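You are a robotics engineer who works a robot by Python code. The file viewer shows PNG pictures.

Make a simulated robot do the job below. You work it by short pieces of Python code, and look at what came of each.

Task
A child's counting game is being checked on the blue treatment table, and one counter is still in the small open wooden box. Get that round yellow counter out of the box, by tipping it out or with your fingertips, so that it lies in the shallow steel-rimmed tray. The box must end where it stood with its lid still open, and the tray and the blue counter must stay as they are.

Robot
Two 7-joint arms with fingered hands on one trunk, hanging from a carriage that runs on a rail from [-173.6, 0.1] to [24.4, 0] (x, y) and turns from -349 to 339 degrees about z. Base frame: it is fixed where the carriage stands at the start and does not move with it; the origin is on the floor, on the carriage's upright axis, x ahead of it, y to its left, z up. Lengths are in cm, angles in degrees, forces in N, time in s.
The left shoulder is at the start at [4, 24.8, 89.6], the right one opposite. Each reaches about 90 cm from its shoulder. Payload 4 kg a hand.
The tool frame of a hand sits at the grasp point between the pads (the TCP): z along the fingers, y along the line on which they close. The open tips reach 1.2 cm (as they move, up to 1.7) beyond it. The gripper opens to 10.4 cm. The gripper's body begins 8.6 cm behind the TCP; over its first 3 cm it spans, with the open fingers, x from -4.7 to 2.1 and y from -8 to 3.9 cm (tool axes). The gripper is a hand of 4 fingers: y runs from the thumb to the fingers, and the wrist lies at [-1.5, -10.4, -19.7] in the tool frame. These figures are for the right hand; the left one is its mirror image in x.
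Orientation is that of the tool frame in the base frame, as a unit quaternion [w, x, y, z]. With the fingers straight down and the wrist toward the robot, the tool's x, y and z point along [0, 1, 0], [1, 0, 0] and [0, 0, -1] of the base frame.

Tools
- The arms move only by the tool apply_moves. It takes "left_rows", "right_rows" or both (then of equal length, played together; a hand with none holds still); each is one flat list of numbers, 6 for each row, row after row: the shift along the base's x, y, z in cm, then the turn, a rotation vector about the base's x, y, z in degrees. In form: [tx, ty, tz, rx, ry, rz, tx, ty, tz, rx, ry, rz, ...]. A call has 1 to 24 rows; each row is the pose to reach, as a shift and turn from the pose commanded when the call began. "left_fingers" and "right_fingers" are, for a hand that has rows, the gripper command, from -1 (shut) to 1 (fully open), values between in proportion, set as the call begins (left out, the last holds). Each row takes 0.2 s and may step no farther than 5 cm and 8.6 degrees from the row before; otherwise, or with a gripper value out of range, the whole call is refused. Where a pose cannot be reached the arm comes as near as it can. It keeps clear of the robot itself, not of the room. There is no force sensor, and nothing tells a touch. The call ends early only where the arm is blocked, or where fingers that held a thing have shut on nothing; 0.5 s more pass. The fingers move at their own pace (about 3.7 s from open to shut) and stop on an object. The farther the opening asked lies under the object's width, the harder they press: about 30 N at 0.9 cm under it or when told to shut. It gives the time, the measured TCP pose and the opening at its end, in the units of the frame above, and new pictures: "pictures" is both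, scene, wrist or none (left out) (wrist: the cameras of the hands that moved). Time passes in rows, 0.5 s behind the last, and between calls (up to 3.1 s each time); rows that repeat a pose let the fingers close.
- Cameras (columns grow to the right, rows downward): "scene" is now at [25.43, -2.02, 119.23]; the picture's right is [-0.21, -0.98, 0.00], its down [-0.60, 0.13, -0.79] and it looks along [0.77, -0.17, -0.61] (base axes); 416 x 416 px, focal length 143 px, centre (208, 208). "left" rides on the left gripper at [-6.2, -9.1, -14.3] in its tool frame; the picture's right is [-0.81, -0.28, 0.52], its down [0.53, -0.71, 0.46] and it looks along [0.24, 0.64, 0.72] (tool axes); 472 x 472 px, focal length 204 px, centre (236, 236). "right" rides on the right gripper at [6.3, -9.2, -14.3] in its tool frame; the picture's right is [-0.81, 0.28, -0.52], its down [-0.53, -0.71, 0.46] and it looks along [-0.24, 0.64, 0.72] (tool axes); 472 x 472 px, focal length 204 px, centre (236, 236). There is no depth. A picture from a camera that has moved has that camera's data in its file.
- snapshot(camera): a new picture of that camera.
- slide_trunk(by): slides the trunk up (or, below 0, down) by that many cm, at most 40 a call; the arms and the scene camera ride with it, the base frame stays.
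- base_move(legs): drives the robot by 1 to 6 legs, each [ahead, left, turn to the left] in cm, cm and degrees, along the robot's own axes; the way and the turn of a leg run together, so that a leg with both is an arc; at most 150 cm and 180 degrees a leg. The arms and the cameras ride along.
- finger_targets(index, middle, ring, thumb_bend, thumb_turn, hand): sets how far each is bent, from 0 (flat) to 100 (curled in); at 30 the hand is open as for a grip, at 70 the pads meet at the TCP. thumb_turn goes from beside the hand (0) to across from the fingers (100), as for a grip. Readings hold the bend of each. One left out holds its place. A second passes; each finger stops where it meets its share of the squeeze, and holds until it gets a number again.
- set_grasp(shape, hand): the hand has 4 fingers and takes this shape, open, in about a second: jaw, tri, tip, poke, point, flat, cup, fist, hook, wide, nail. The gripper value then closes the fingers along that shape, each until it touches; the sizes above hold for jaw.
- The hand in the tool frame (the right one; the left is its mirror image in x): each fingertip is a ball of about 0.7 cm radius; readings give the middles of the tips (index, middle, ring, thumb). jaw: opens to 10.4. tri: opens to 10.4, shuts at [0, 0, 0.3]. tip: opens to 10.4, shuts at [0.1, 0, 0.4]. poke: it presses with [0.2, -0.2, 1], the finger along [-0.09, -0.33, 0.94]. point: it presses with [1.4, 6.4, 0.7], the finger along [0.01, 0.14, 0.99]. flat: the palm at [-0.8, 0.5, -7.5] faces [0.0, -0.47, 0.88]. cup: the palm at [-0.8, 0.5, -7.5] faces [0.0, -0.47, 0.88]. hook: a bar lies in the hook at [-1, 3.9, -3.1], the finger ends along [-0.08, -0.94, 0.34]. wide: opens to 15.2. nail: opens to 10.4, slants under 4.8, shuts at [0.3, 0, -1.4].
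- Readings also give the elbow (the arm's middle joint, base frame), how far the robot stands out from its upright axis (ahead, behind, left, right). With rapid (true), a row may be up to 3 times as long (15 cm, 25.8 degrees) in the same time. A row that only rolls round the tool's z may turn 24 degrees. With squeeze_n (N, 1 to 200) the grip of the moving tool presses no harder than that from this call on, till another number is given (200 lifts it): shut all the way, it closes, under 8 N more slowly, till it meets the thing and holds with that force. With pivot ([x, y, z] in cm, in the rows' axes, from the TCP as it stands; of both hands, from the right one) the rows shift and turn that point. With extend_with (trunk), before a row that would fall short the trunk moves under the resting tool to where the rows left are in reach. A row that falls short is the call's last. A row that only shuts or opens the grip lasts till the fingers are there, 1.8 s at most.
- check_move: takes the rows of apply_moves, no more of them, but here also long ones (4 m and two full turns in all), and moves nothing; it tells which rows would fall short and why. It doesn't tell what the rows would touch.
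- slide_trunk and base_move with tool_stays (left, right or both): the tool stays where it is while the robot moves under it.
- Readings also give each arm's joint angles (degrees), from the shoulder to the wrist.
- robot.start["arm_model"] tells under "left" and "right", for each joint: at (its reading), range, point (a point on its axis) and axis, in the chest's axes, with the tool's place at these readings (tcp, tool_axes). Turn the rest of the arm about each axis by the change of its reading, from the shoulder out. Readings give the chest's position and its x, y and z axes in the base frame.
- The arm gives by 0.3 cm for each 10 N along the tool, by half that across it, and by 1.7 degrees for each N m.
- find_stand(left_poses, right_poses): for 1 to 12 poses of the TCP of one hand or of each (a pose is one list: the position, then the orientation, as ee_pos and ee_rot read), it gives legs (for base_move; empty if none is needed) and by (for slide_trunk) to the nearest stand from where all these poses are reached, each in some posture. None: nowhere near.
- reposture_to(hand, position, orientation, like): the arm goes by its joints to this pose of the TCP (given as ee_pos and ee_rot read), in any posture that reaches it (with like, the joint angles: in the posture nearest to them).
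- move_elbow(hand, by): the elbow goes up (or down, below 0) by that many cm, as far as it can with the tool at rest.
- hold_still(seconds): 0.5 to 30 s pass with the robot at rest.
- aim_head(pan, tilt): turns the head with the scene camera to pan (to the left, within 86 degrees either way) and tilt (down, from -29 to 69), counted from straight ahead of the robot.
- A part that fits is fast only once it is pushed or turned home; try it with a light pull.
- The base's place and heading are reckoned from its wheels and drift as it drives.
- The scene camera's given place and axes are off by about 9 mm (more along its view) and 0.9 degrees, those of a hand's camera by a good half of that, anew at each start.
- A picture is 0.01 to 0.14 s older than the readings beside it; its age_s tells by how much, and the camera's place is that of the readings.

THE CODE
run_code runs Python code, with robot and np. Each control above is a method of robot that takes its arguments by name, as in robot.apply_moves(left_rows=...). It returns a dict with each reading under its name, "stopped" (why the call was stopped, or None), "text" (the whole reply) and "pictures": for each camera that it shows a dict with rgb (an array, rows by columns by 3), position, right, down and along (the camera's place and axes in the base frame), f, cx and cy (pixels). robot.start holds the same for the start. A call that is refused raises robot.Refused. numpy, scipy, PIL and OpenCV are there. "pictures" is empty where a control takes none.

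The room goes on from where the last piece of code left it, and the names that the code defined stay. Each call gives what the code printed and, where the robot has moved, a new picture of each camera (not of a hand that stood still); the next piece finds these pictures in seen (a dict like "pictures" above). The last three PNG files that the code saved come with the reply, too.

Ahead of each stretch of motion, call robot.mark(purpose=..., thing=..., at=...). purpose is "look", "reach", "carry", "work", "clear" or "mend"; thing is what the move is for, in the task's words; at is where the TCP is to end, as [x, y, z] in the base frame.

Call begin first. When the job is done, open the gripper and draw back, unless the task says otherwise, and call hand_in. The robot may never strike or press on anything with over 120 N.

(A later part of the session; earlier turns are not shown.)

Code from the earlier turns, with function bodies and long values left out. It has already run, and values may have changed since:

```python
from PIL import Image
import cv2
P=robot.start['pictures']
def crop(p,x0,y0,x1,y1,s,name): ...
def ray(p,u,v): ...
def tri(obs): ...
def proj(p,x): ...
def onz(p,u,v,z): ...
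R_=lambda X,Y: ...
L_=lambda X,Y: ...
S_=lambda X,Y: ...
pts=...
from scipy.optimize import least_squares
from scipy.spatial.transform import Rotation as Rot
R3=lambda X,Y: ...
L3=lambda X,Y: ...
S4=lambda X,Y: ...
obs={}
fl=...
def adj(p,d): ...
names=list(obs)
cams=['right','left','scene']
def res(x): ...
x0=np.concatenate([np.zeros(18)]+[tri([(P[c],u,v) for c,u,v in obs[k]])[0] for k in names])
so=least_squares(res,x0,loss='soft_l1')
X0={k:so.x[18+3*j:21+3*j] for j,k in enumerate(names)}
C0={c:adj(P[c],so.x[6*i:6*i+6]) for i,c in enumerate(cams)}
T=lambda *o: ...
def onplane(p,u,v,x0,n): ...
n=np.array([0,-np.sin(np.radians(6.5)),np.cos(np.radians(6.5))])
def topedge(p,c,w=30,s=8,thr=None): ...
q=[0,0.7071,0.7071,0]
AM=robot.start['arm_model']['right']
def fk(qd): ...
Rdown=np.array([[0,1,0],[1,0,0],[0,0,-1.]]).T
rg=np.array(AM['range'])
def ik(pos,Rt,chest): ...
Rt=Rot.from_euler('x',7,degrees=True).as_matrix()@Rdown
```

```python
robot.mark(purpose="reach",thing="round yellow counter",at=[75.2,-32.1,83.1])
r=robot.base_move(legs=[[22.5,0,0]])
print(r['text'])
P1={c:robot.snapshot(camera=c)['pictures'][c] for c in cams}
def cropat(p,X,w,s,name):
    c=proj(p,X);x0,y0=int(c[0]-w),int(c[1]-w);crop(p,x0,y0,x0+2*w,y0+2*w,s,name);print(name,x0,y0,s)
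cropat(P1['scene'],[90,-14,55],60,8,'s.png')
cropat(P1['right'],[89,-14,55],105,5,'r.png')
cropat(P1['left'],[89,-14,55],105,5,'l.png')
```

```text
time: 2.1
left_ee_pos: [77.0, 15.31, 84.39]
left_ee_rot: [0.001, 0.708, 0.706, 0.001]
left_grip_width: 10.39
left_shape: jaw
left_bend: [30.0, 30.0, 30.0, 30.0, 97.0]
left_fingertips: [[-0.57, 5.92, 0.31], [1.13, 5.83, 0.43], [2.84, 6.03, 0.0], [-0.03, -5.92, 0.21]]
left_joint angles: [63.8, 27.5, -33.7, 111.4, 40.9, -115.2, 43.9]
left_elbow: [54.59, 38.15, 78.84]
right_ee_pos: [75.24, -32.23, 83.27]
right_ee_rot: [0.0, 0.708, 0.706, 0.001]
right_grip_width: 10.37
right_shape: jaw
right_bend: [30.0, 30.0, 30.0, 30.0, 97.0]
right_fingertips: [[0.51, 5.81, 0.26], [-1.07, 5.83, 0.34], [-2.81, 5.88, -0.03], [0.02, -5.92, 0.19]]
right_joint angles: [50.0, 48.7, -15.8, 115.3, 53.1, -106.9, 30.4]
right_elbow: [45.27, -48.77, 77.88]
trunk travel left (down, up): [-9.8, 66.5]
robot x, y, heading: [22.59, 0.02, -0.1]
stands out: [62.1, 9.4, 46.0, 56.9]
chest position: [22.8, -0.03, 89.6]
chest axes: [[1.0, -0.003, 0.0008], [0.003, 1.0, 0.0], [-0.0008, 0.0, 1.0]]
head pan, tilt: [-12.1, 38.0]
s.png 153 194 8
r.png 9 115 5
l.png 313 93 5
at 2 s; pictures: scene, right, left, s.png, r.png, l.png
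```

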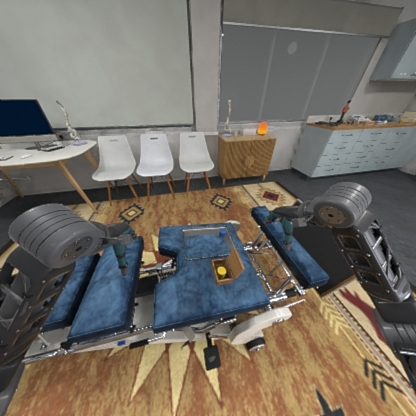

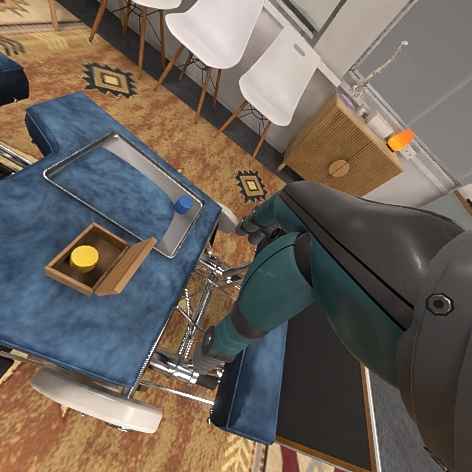

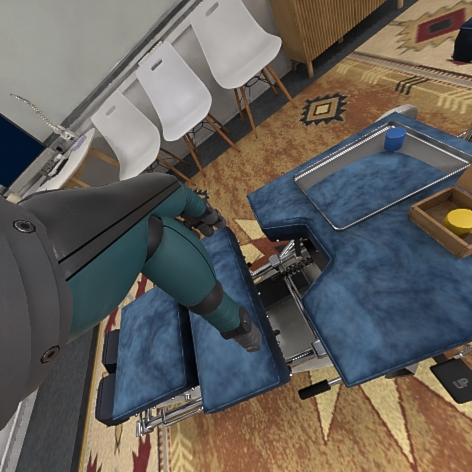

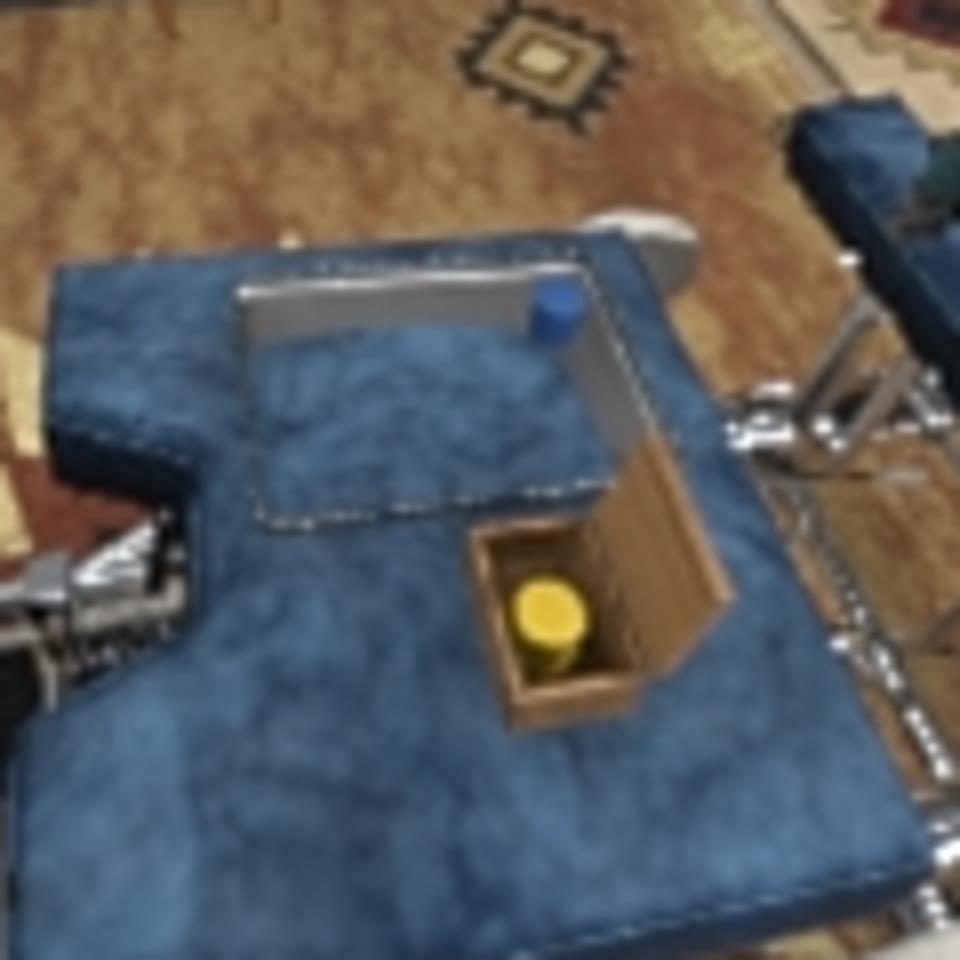

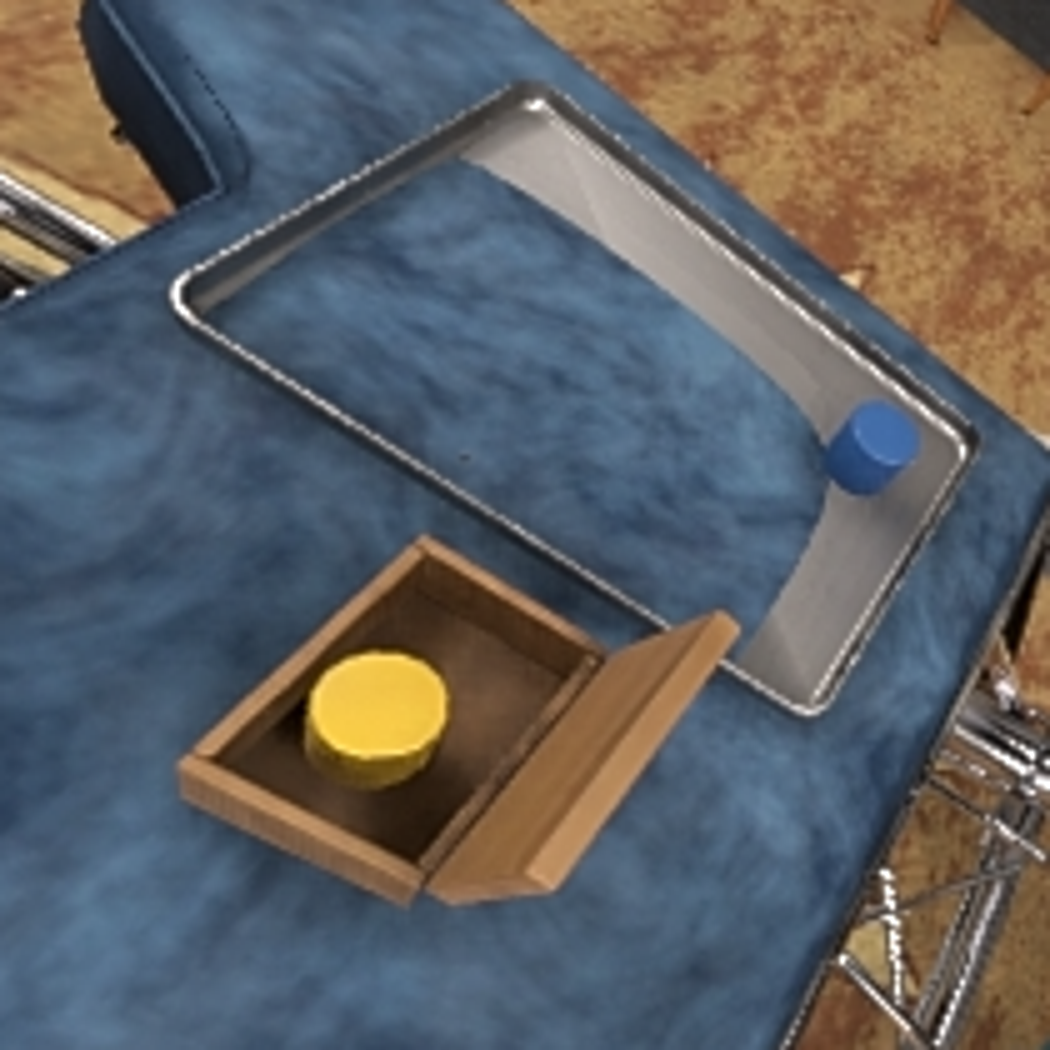

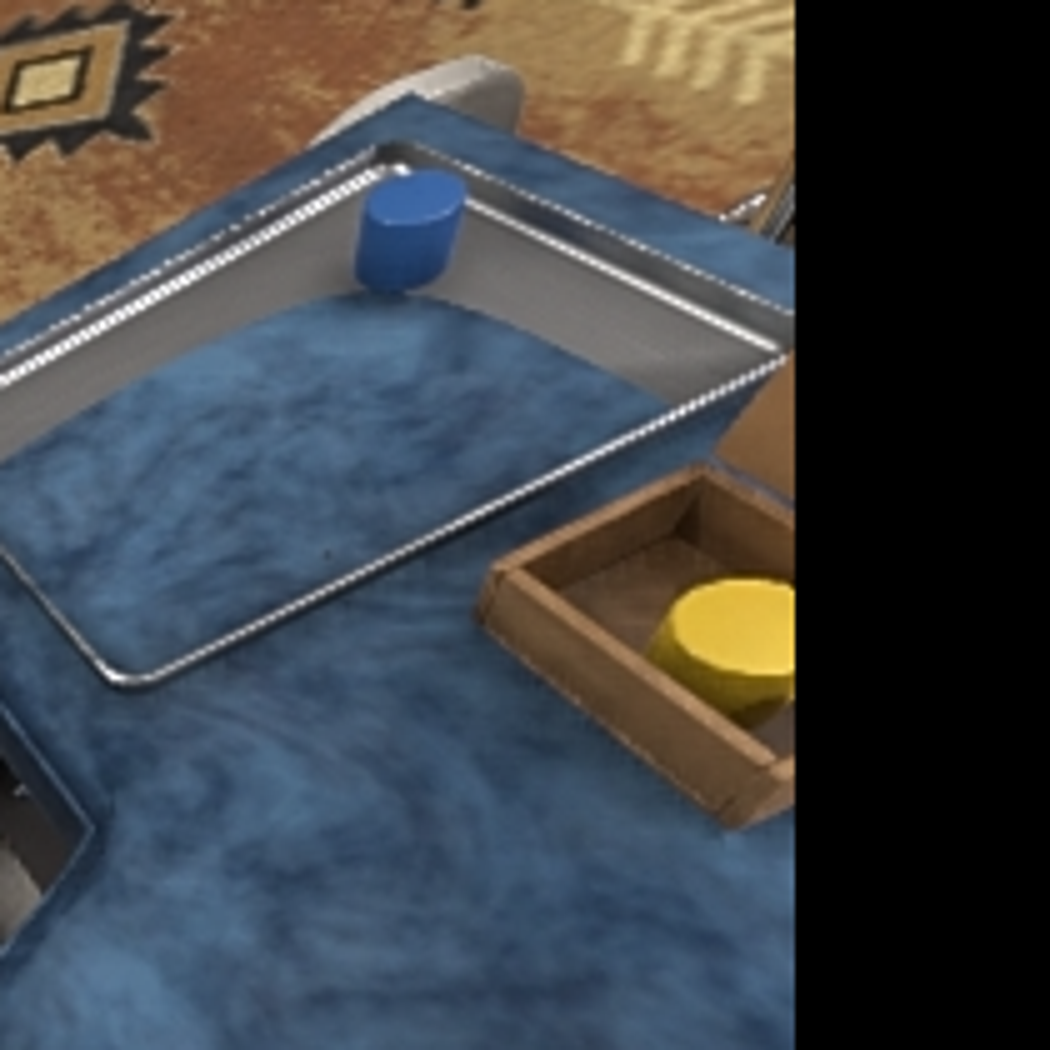

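```python
V={('right',0):P['right'],('left',0):P['left'],('scene',0):P['scene']}
for c in cams:V[(c,1)]=P1[c]
O={k:[((c,0),u,v) for c,u,v in o] for k,o in obs.items() if k not in('lidfar','lidnear')}
O['dot']=[(('right',0),)+R_(366,479)[1:],(('left',0),)+L_(405,484)[1:]]
def add(view,x0,y0,s,**kw):
    for k,(X,Y) in kw.items():O.setdefault(k,[]).append((view,x0+X/s,y0+Y/s))
for k in['A','B','C','D','Ab','Db','Y']:O[k]=[o for o in O[k] if o[0][0]=='scene']
add(('right',0),122,158,12,A=(119,357),B=(417,81),C=(716,318),D=(478,612),Ab=(78,462),Db=(412,699),Y=(396,323))
add(('left',0),332,92,11,A=(412,881),B=(88,652),C=(408,460),D=(784,682),Ab=(397,1012),Db=(752,828),Y=(412,683))
add(('right',1),9,115,5,A=(178,762),B=(423,534),C=(606,652),D=(422,877),Ab=(183,798),Db=(408,906),Y=(378,703),Bl=(884,433),dot=(465,457))
add(('left',1),313,93,5,B=(492,566),C=(703,463),Ab=(733,828),Bl=(415,197),dot=(328,553),d1=(45,84))
add(('scene',1),153,194,8,A=(510,697),B=(470,530),Y=(550,611),Bl=(560,296),d1=(541,60))
def adjc(p,d,od=None):
    B=np.array([p['right'],p['down'],p['along']]).T
    q=adj(p,np.concatenate([B@d[:3],B@d[3:6]]))
    if od is not None:
        Rm=Rot.from_euler('z',od[2],degrees=True).as_matrix()
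        q['position']=Rm@q['position']+[od[0],od[1],0]
        for a in('right','down','along'):q[a]=Rm@q[a]
    return q
def solve(extra=None):
    nm=list(O);vs=list(V);nv=len(vs)
    def cam(x):
        return {v:adj(adjc(V[v],x[6*cams.index(v[0]):6*cams.index(v[0])+6],x[18:21] if v[1]==0 else None),x[21+6*i:27+6*i]) for i,v in enumerate(vs)}
    b=21+6*nv
    def f(x):
        C=cam(x);r=list(x[:12]/0.35)+list(x[12:18]/0.6)+list(x[18:21]/[0.3,0.15,0.15])+list(x[21:b]/0.08)
        for j,k in enumerate(nm):
            X=x[b+3*j:b+3+3*j]
            for v,a,c in O[k]:r+=list((proj(C[v],X)-[a,c])/0.5)
            if k in fl:r.append((X[2]-0.3)/0.5)
        if extra:r+=list(extra(x))
        return np.array(r)
    x0=np.concatenate([np.zeros(b)]+[tri([(V[v],a,c) for v,a,c in O[k]])[0] for k in nm])
    s=least_squares(f,x0,loss='soft_l1')
    X={k:s.x[b+3*j:b+3+3*j] for j,k in enumerate(nm)}
    sd=np.sqrt(np.diag(np.linalg.inv(s.jac.T@s.jac)))
    print(s.x[:18].reshape(3,6).round(2),s.x[18:21].round(2),np.sqrt(np.mean(s.fun**2)))
    for j,k in enumerate(nm):
        if k not in fl:print(k,X[k].round(2),sd[b+3*j:b+3+3*j].round(2))
    return s.x,X,cam(s.x)
xs,X1,C1=solve()
e=topedge(P1['right'],proj(C1[('right',1)],X1['Y']),thr=0.75)
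W=np.array([onplane(C1[('right',1)],u,v,X1['Y'],n) for u,v in e]);print(cv2.fitEllipse(W[:,:2].astype(np.float32)))
for X,Y in[(208,757),(428,556),(590,660),(415,860)]:print('inner',onplane(C1[('right',1)],9+X/5,115+Y/5,X1['A'],n).round(2))
```

```text
[[-0.01 -0.46  0.82  0.05  0.12  0.14]
 [ 0.32  0.38 -0.22 -0.32  0.57 -0.05]
 [-0.04 -0.78 -1.01 -0.16 -0.21  0.31]] [0.19 0.06 0.01] 0.635263426691638
A [ 76.06 -11.9   56.11] [0.48 0.4  0.5 ]
B [ 86.78 -11.87  56.01] [0.49 0.41 0.51]
C [ 86.69 -19.57  55.13] [0.5  0.42 0.51]
D [ 76.19 -19.63  55.06] [0.49 0.41 0.5 ]
Ab [ 76.02 -11.55  52.35] [0.49 0.41 0.5 ]
Db [ 76.04 -19.23  51.32] [0.5  0.41 0.51]
Y [ 80.32 -15.05  56.36] [0.49 0.4  0.5 ]
Bl [105.11 -23.47  55.06] [0.58 0.47 0.53]
up [57.8  -5.29 13.53] [0.62 0.53 0.77]
dot [92.39 -9.68 52.88] [0.52 0.43 0.52]
((80.33458709716797, -15.139328002929688), (3.7685091495513916, 3.8109307289123535), 91.27267456054688)
inner [ 76.59 -12.38  56.06]
inner [ 86.12 -12.57  56.03]
inner [ 85.92 -19.33  55.26]
inner [ 76.63 -19.05  55.3 ]
at 2 s; pictures: none, as the robot has not moved
```

```python
def pose(r):
    w,x,y,z=r['right_ee_rot'];return np.array(r['right_ee_pos'],float),Rot.from_quat([x,y,z,w])
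def show(r):
    for k in('stopped','time','right_ee_pos','right_ee_rot','right_grip_width','right_bend','right_fingertips','right_joint angles','right_elbow'):print(k,r[k])
def line(p0,R0,p1,R1,N):
    rv=np.degrees((R1*R0.inv()).as_rotvec());rows=[]
    for i in range(1,N+1):
        t=i/N;s=t*t*(3-2*t)
        rows+=list((np.array(p1)-p0)*s)+list(rv*s)
    return [float(a) for a in rows]
n=np.array([0,-np.sin(np.radians(7.2)),np.cos(np.radians(7.2))])
Rg=Rot.from_euler('x',7.2,degrees=True)*Rot.from_matrix(Rdown)
hover=X1['Y']+n*4.5+[0.4,0,0]
robot.mark(purpose="reach",thing="round yellow counter",at=[float(a) for a in hover])
r=robot.set_grasp(shape='tri',hand='right');show(r)
p0,R0=pose(r)
rows=line(p0,R0,hover,Rg,11)
print(robot.check_move(right_rows=rows)['text'])
r=robot.apply_moves(right_rows=rows,right_fingers=0.0);show(r)
P2={c:robot.snapshot(camera=c)['pictures'][c] for c in cams};r2=r
cropat(P2['scene'],[80,-15,58],50,9,'s.png')
cropat(P2['right'],[81,-15,58],105,5,'r.png')
crop(P2['left'],372,110,472,270,6,'l.png')
```

```text
stopped None
time 3.0
right_ee_pos [75.34, -32.09, 83.23]
right_ee_rot [0.0, 0.708, 0.706, 0.001]
right_grip_width 10.22
right_bend [31.0, 30.0, 92.0, 30.0, 97.0]
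right_fingertips [[0.96, 5.77, 0.37], [-0.87, 5.83, 0.43], [-2.5, -0.76, -5.11], [-0.03, -5.99, 0.25]]
right_joint angles [50.0, 48.7, -15.8, 115.3, 53.1, -106.9, 30.4]
right_elbow [45.27, -48.77, 77.88]
every row is in reach
right fingertips at the last pose, as now bent (base frame): [[86.4, -14.8, 60.6], [86.5, -16.5, 60.2], [79.9, -18.8, 65.5], [74.6, -15.7, 60.6]]
stopped None
time 5.7
right_ee_pos [80.79, -15.82, 60.66]
right_ee_rot [-0.043, 0.707, 0.704, 0.043]
right_grip_width 5.13
right_bend [50.0, 50.0, 95.0, 50.0, 100.0]
right_fingertips [[0.91, 3.35, 0.42], [-0.82, 3.28, 0.43], [-2.5, -0.69, -5.52], [0.03, -3.36, 0.26]]
right_joint angles [35.3, 32.8, -36.5, 107.6, 28.8, -82.0, 43.7]
right_elbow [45.05, -40.91, 68.07]
s.png 170 218 9
r.png 116 172 5
at 6 s; pictures: scene, right, s.png, r.png, l.png
```

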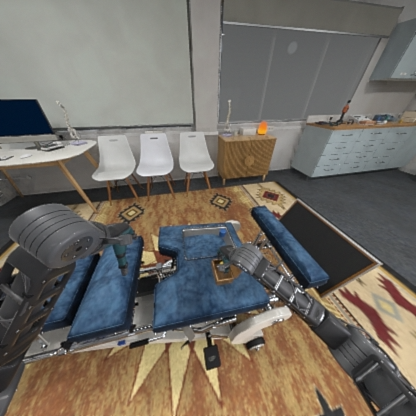

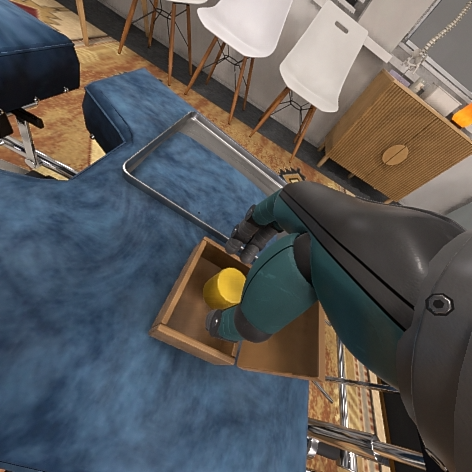

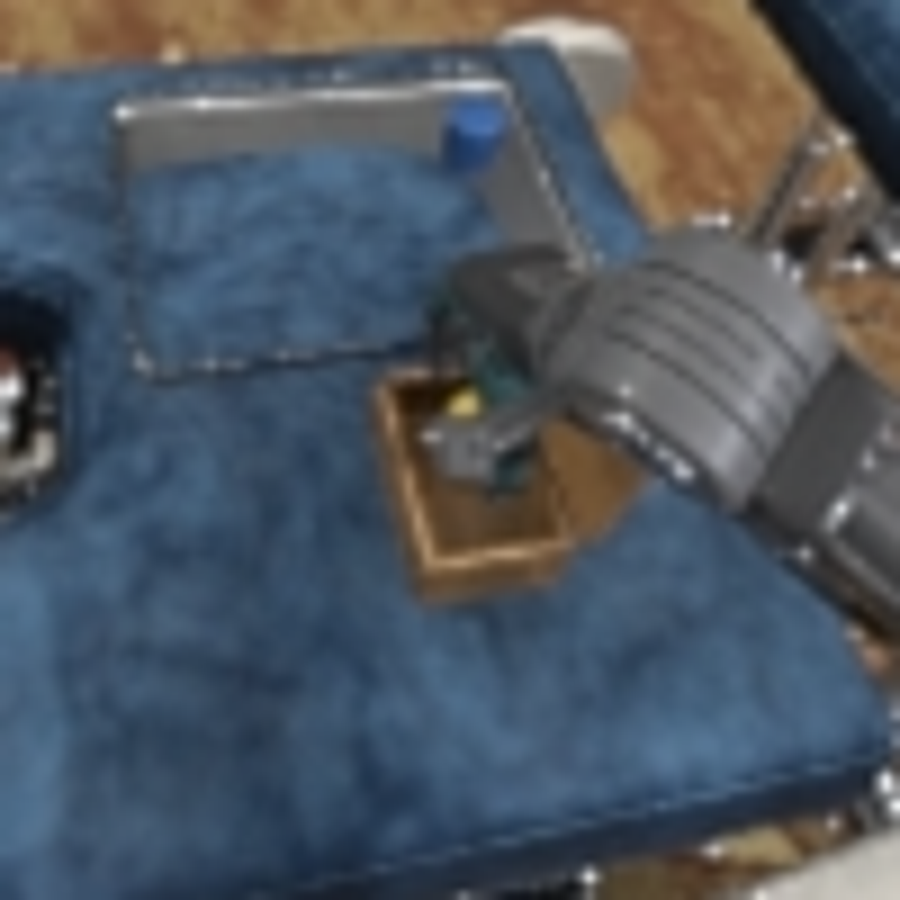

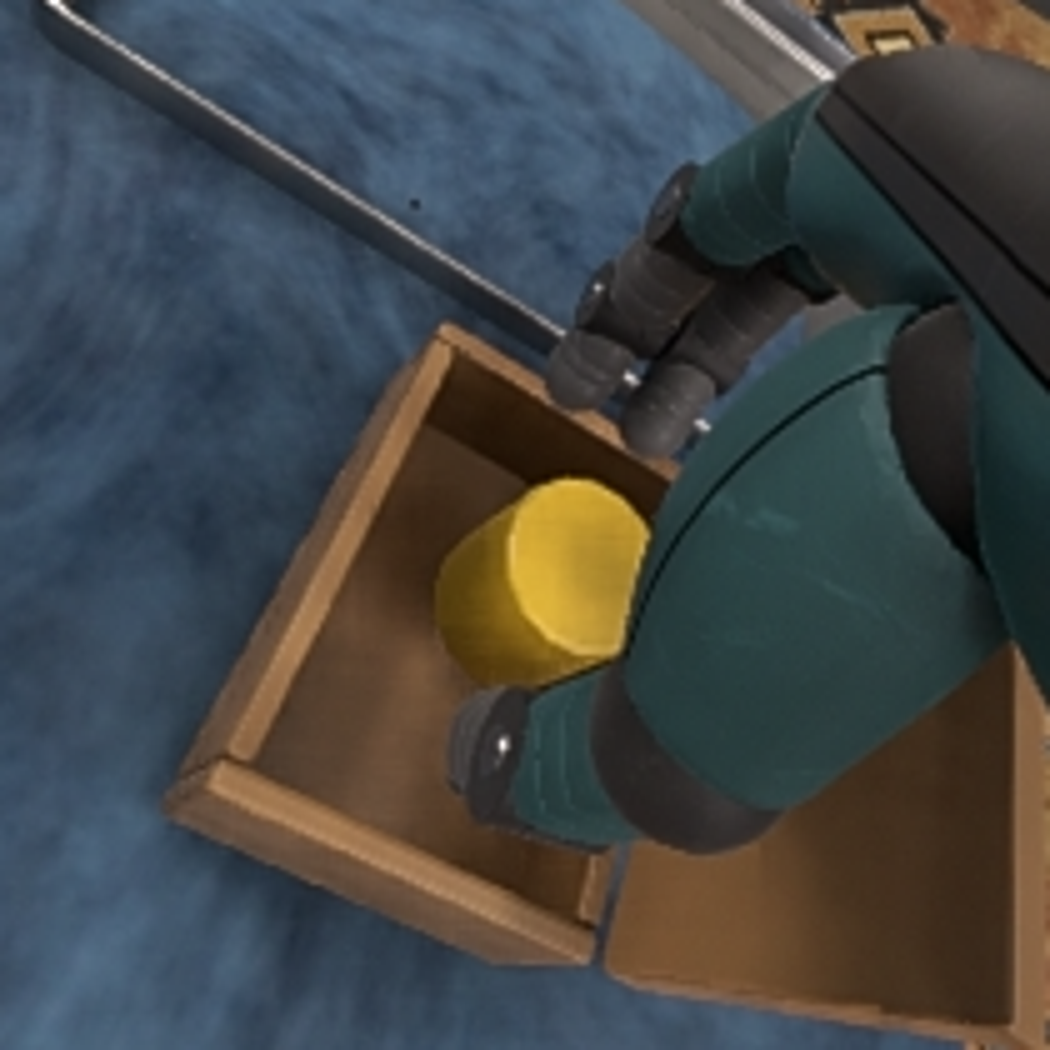

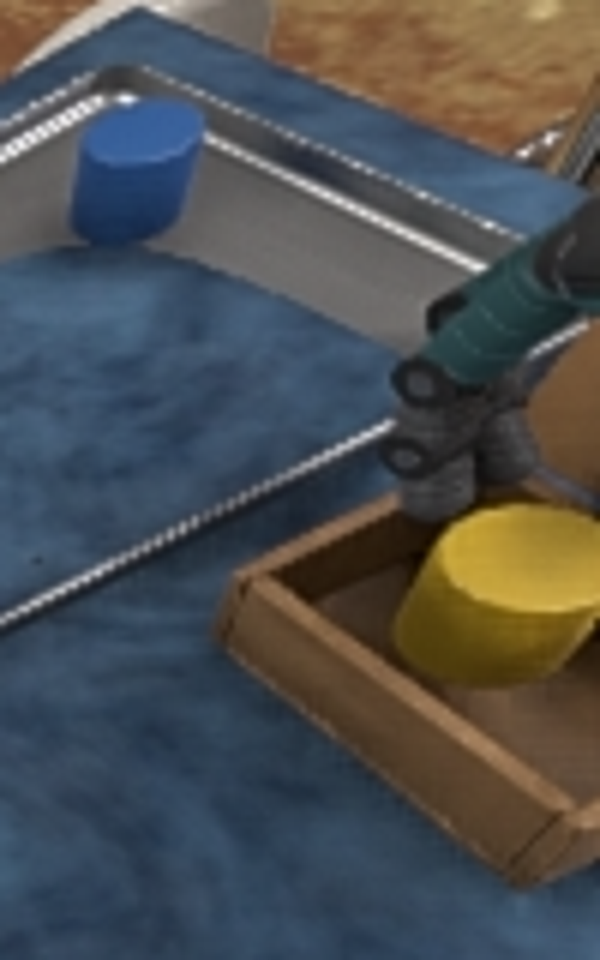

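```python
for c in cams:V[(c,2)]=P2[c]
add(('right',2),116,172,5,A=(208,783),B=(447,324),D=(597,938),Ab=(162,812),dot=(415,204))
add(('left',2),372,110,6,B=(233,572),Ab=(522,888),dot=(38,560),Bl=(143,133))
xs,X2,C2=solve()
from PIL import ImageDraw
def overlay(p,c,x0,y0,w,h,s,name,curves):
    im=Image.fromarray(np.array(p['rgb']).astype(np.uint8)).crop((x0,y0,x0+w,y0+h)).resize((w*s,h*s),Image.BICUBIC)
    d=ImageDraw.Draw(im)
    for pts_,col in curves:
        d.line([tuple((proj(c,X)-[x0,y0])*s) for X in pts_],fill=col,width=1)
    im.save(name)
def circ(c,nn,rad):
    nn=nn/np.linalg.norm(nn);a=np.cross(nn,[1,0.01,0]);a/=np.linalg.norm(a);b=np.cross(nn,a)
    return [c+rad*(a*np.cos(t)+b*np.sin(t)) for t in np.linspace(0,2*np.pi,50)]
def tips(r):
    p,Rm=pose(r);return [p+Rm.apply(t) for t in r['right_fingertips']]
Yn,e=tri([(C2[('right',2)],116+586/5,172+564/5),(C2[('left',2)],372+530/6,110+557/6)]);print(Yn,e)
for c,box,nm in(('right',(140,200,150,170,6),'r.png'),('left',(392,150,80,120,9),'l.png')):
    cc=C2[(c,2)]
    cv=[(circ(X2['Y'],n,1.9),'red'),(circ(Yn,n,1.9),'lime'),(circ(Yn-n*4,n,1.9),'lime'),([X2[k] for k in 'ABCDA'],'white')]+[(circ(t,t-cc['position'],0.75),'cyan') for t in tips(r2)]
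    overlay(P2[c],cc,*box,nm,cv)
print(np.round(tips(r2),2))
```

```text
[[ 0.07 -0.43  0.87  0.09 -0.08  0.14]
 [ 0.19  0.5  -0.26 -0.4   0.56 -0.05]
 [-0.04 -0.78 -1.1  -0.23 -0.3   0.31]] [0.13 0.05 0.01] 0.6338830674351076
A [ 75.98 -11.77  55.97] [0.48 0.35 0.46]
B [ 86.76 -11.77  55.84] [0.49 0.36 0.46]
C [ 86.67 -19.47  54.98] [0.5  0.39 0.47]
D [ 76.32 -19.56  54.84] [0.5  0.38 0.47]
Ab [ 75.93 -11.39  52.22] [0.49 0.36 0.46]
Db [ 76.   -19.13  51.17] [0.5  0.38 0.47]
Y [ 80.29 -14.94  56.21] [0.49 0.37 0.47]
Bl [105.1  -23.33  54.9 ] [0.54 0.43 0.49]
up [57.61 -5.12 13.44] [0.57 0.46 0.75]
dot [92.32 -9.53 52.76] [0.5  0.37 0.47]
[ 82.76799741 -16.86552902  55.83386414] [0.02, 0.02]
[[ 84.14 -14.88  60.35]
 [ 84.07 -16.6   60.13]
 [ 80.09 -18.97  65.84]
 [ 77.43 -15.74  60.41]]
at 6 s; pictures: r.png, l.png
```

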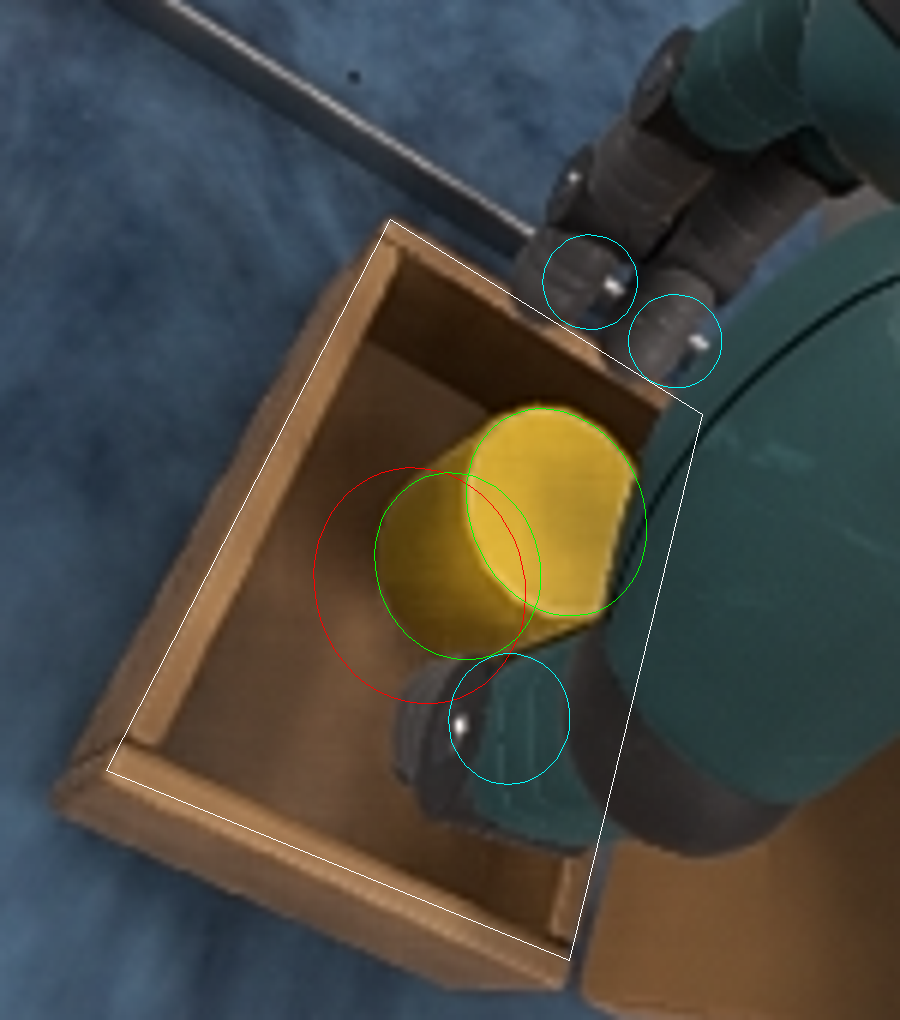

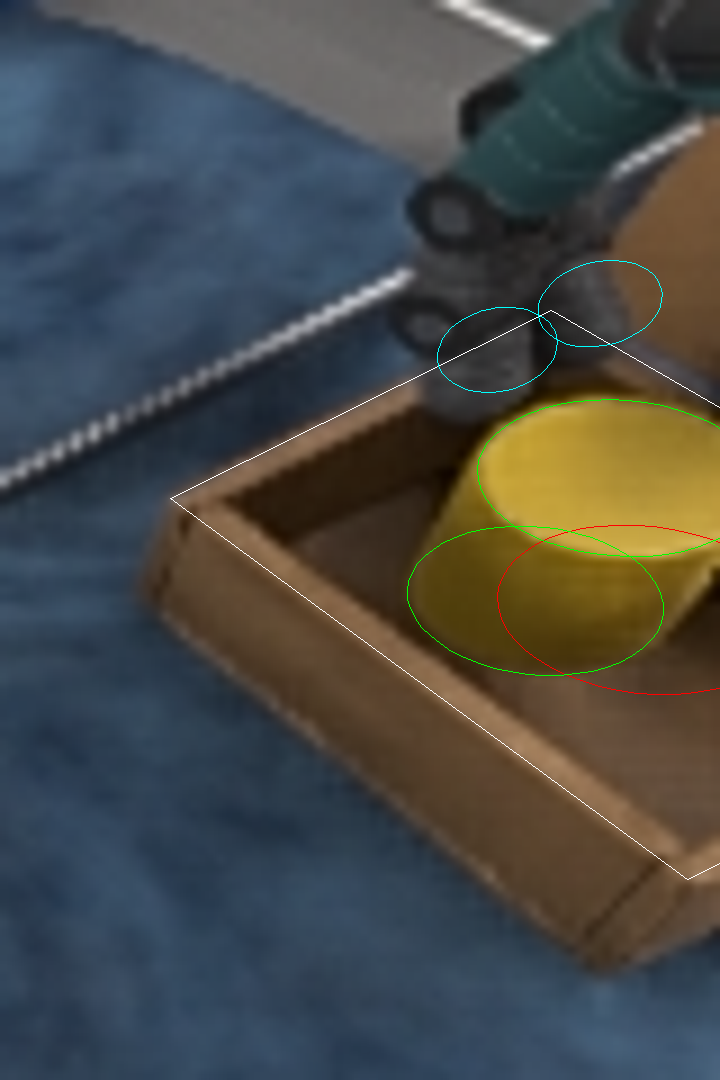

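```python
def cropg(p,x0,y0,x1,y1,s,name,g=0.6):
    a=(255*(np.array(p['rgb'])/255.)**g).astype(np.uint8)
    Image.fromarray(a).crop((x0,y0,x1,y1)).resize(((x1-x0)*s,(y1-y0)*s),Image.BICUBIC).save(name)
cropg(P2['right'],190,220,280,345,9,'r.png')
cropg(P2['left'],422,160,472,230,14,'l.png')
cropg(P['right'],180,205,280,385,6,'s.png')
```

```text
at 6 s; pictures: r.png, l.png, s.png
```

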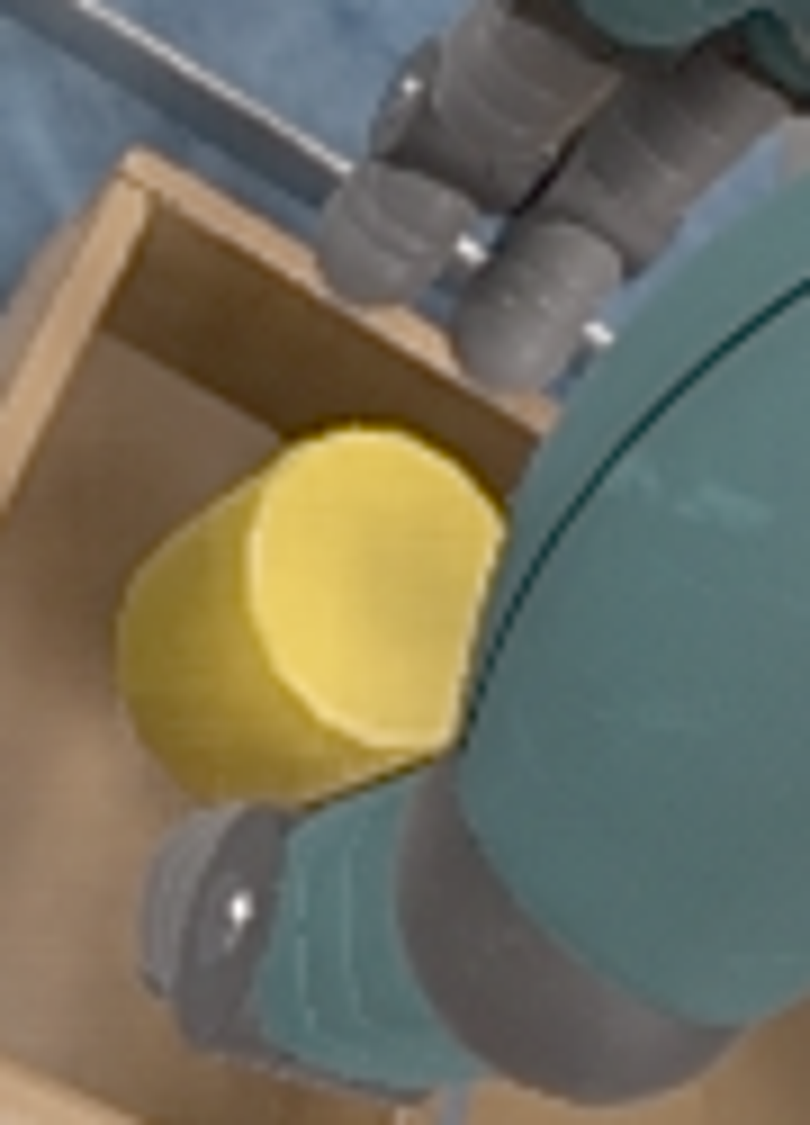

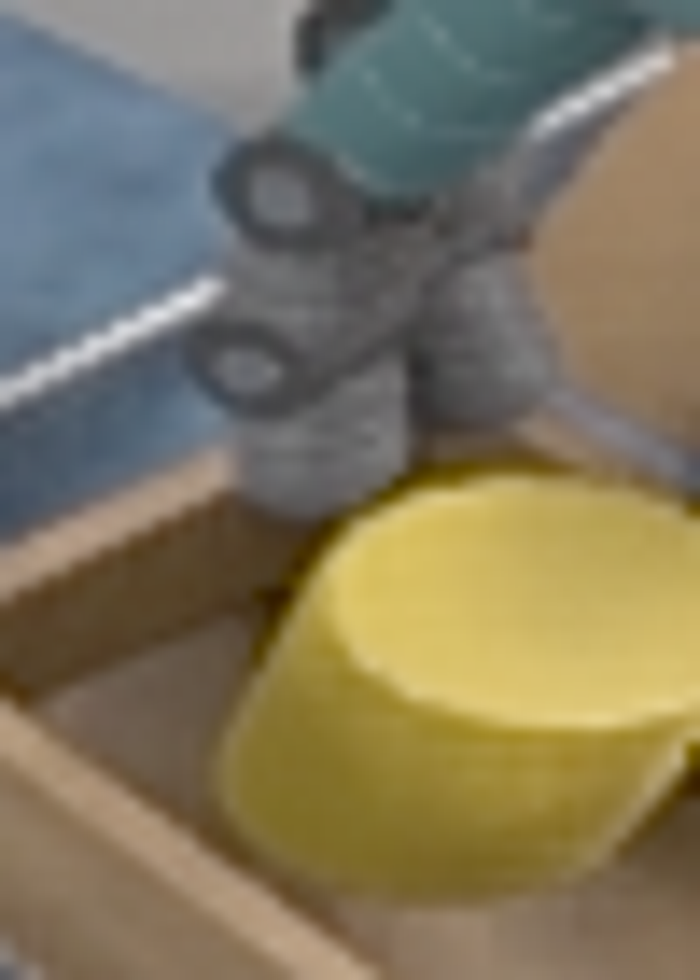

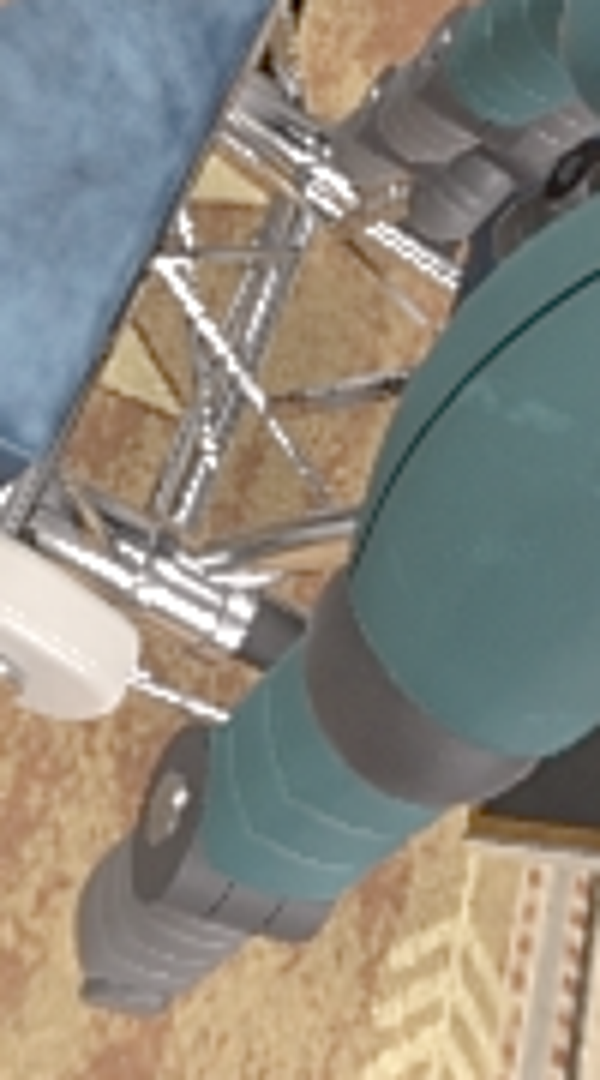

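```python
tp=tips(r2)
TO=[('right',190+375/9,220+243/9,tp[0]),('right',190+514/9,220+328/9,tp[1]),('left',422+320/14,160+455/14,tp[0]),('left',422+478/14,160+368/14,tp[1])]
for i in(0,1):print('tip tri',*tri([(C2[(TO[j][0],2)],TO[j][1],TO[j][2]) for j in(i,i+2)]),tp[i])
def extra(x):
    out=[]
    for c,u,v,X in TO:
        i=cams.index(c);out+=list((proj(adjc(P2[c],x[6*i:6*i+6]),X)-[u,v])/0.8)
    return out
O['Y2']=[(('right',2),116+586/5,172+564/5),(('left',2),372+530/6,110+557/6)]
xs,X2,C2=solve(extra)
for i in(0,1):print('tip tri',*tri([(C2[(TO[j][0],2)],TO[j][1],TO[j][2]) for j in(i,i+2)]),tp[i])
for X,Y in[(208,757),(428,556),(590,660),(415,860)]:print('inner1',onplane(C2[('right',1)],9+X/5,115+Y/5,X2['A'],n).round(2))
for X,Y in[(252,762),(457,348),(672,480),(598,922)]:print('inner2',onplane(C2[('right',2)],116+X/5,172+Y/5,X2['B'],n).round(2))
Yn=X2['Y2']
for c,box,nm in(('right',(140,200,200,190,5),'r.png'),('left',(392,150,80,120,9),'l.png')):
    cc=C2[(c,2)]
    cv=[(circ(Yn,n,1.9),'lime'),(circ(Yn-n*4,n,1.9),'lime'),([X2[k] for k in 'ABCDA'],'white')]+[(circ(t,t-cc['position'],0.75),'cyan') for t in tips(r2)]
    overlay(P2[c],cc,*box,nm,cv)
print('lid near inner top',tri([(C2[('right',0)],122+730/12,158+494/12),(C2[('right',1)],9+528/5,115+873/5),(C2[('right',2)],116+1012/5,172+1027/5)]))
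print('lid near inner bottom',tri([(C2[('right',0)],122+495/12,158+620/12),(C2[('right',1)],9+427/5,115+886/5),(C2[('right',2)],116+610/5,172+945/5)]))
```

```text
tip tri [ 83.85061742 -14.29058167  60.24365603] [0.0, 0.0] [ 84.14393353 -14.87992861  60.35276126]
tip tri [ 83.91274045 -16.11285388  60.02778678] [0.03, 0.03] [ 84.06660752 -16.59559619  60.13274892]
[[ 0.63 -0.42  0.95  0.02  0.02  0.09]
 [ 0.3   0.13 -0.31 -0.31  0.72 -0.12]
 [ 0.17 -1.08 -1.09 -0.19 -0.13  0.21]] [0.07 0.06 0.01] 0.6452600375246603
A [ 76.2  -12.31  56.05] [0.17 0.14 0.28]
B [ 87.01 -12.31  55.92] [0.17 0.14 0.26]
C [ 86.91 -20.03  55.08] [0.18 0.16 0.27]
D [ 76.52 -20.12  54.95] [0.18 0.17 0.29]
Ab [ 76.15 -11.93  52.28] [0.16 0.15 0.26]
Db [ 76.2  -19.7   51.26] [0.18 0.16 0.28]
Y [ 80.52 -15.48  56.3 ] [0.18 0.15 0.28]
Bl [105.38 -23.93  55.01] [0.25 0.19 0.29]
up [57.76 -5.73 13.46] [0.26 0.28 0.72]
dot [ 92.59 -10.08  52.83] [0.19 0.15 0.28]
Y2 [ 83.   -17.42  55.92] [0.2  0.18 0.34]
tip tri [ 84.09052883 -14.82946844  60.34142037] [0.01, 0.01] [ 84.14393353 -14.87992861  60.35276126]
tip tri [ 84.14952272 -16.65856203  60.13182371] [0.02, 0.02] [ 84.06660752 -16.59559619  60.13274892]
inner1 [ 76.76 -12.8   55.99]
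inner1 [ 86.35 -12.98  55.97]
inner1 [ 86.19 -19.77  55.11]
inner1 [ 76.82 -19.5   55.14]
inner2 [ 76.78 -12.81  55.85]
inner2 [ 86.56 -12.82  55.85]
inner2 [ 86.6  -19.14  55.05]
inner2 [ 76.84 -20.12  54.93]
lid near inner top (array([ 76.14971758, -23.32982908,  62.38485551]), [0.02, 0.03, 0.02])
lid near inner bottom (array([ 76.40614133, -20.40984588,  55.01075845]), [0.08, 0.15, 0.14])
at 6 s; pictures: r.png, l.png
```

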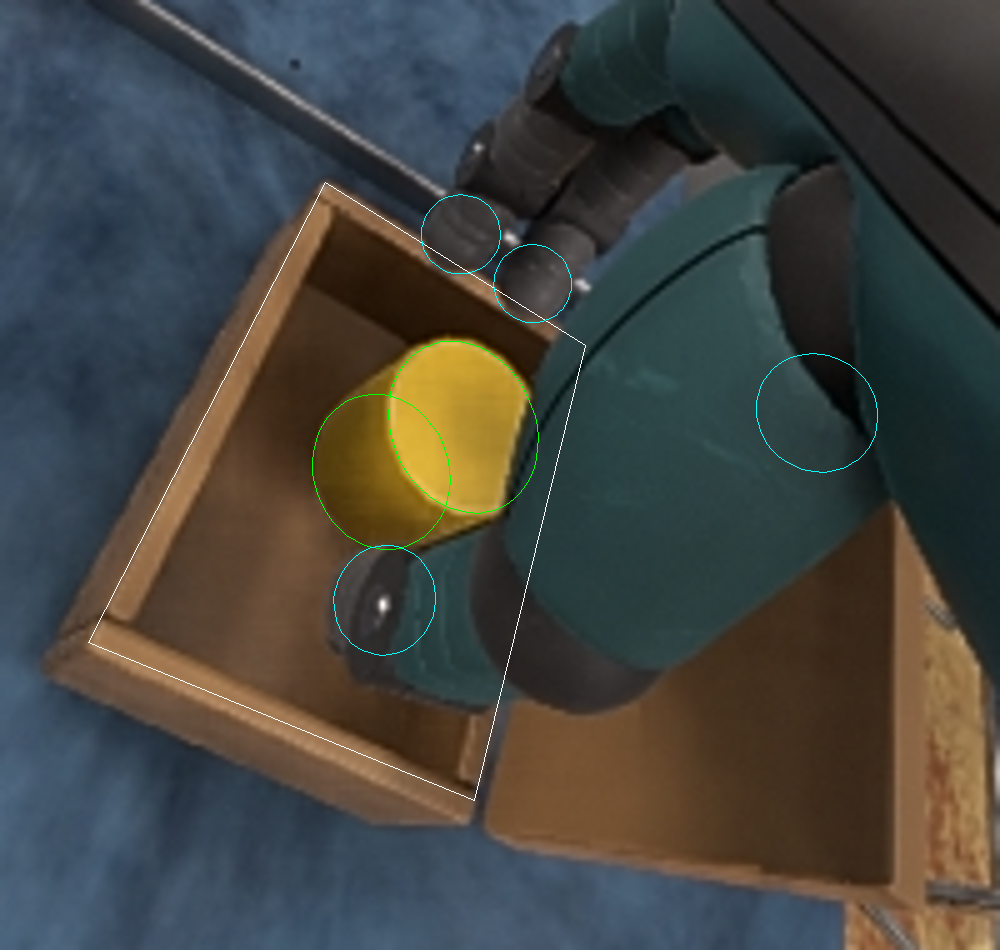

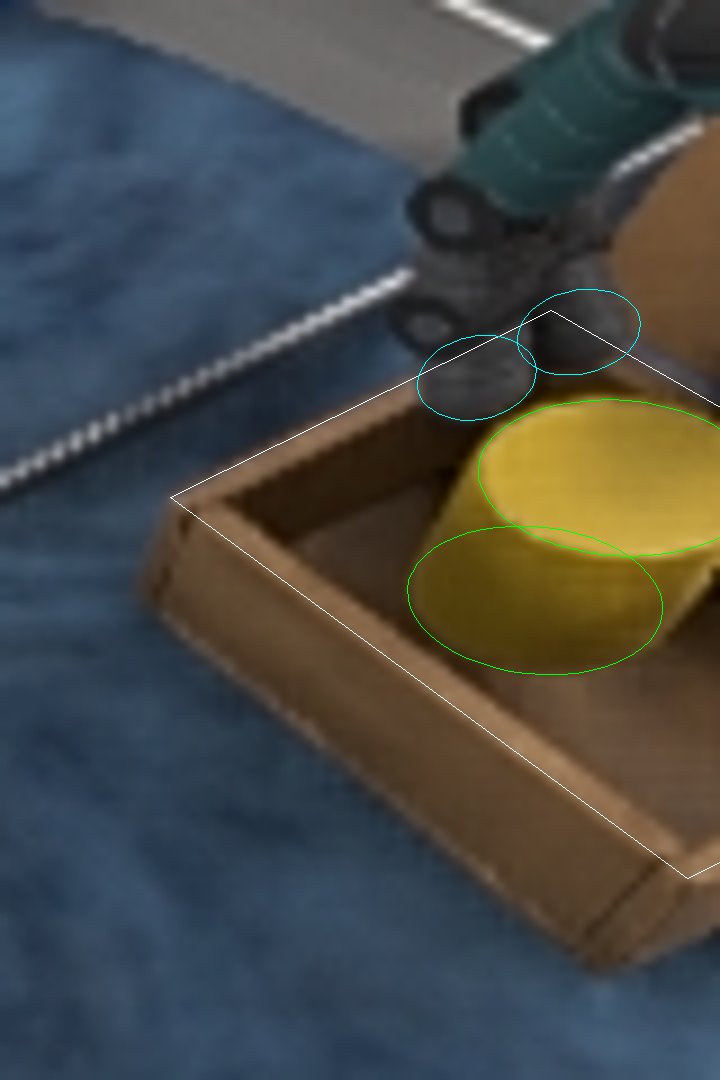

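```python
Rg=Rot.from_euler('x',-5,degrees=True)*Rot.from_matrix(Rdown)
zt=Rg.apply([0,0,1])
pre=Yn+n*1.15-0.42*zt+[-0.25,0,0]
robot.mark(purpose="reach",thing="round yellow counter",at=[float(a) for a in pre])
p0,R0=pose(r)
r=robot.apply_moves(right_rows=line(p0,R0,pre,Rg,5),right_fingers=-0.14);show(r);r3=r
P3={c:robot.snapshot(camera=c)['pictures'][c] for c in cams}
def cal(p,c):
    i=cams.index(c);return adjc(p,xs[6*i:6*i+6])
def look(PP,rr,Y):
    for c,box,nm in(('right',(130,200,220,220,5),'r.png'),('left',(392,150,80,120,9),'l.png')):
        cc=cal(PP[c],c)
        cv=[(circ(Y,n,1.9),'lime'),(circ(Y-n*4,n,1.9),'lime'),([X2[k] for k in 'ABCDA'],'white')]+[(circ(t,t-cc['position'],0.72),'cyan') for t in tips(rr)]
        q=dict(PP[c]);q['rgb']=255*(np.array(q['rgb'])/255.)**0.7
        overlay(q,cc,*box,nm,cv)
look(P3,r,Yn);print(pre,np.round(tips(r),2))
```

```text
stopped None
time 7.0
right_ee_pos [82.58, -17.34, 57.57]
right_ee_rot [0.03, 0.705, 0.708, -0.031]
right_grip_width 4.3
right_bend [53.0, 53.0, 95.0, 53.0, 100.0]
right_fingertips [[0.85, 2.84, 0.41], [-0.85, 2.83, 0.4], [-2.53, -0.6, -5.6], [0.05, -2.89, 0.34]]
right_joint angles [38.9, 30.7, -43.3, 100.9, 20.8, -83.5, 40.2]
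right_elbow [46.44, -39.83, 68.4]
[ 82.74884644 -17.53247356  57.47653553] [[ 85.42 -16.52  57.08]
 [ 85.41 -18.21  57.24]
 [ 82.   -19.38  63.37]
 [ 79.69 -17.33  57.23]]
at 7 s; pictures: scene, right, r.png, l.png
```

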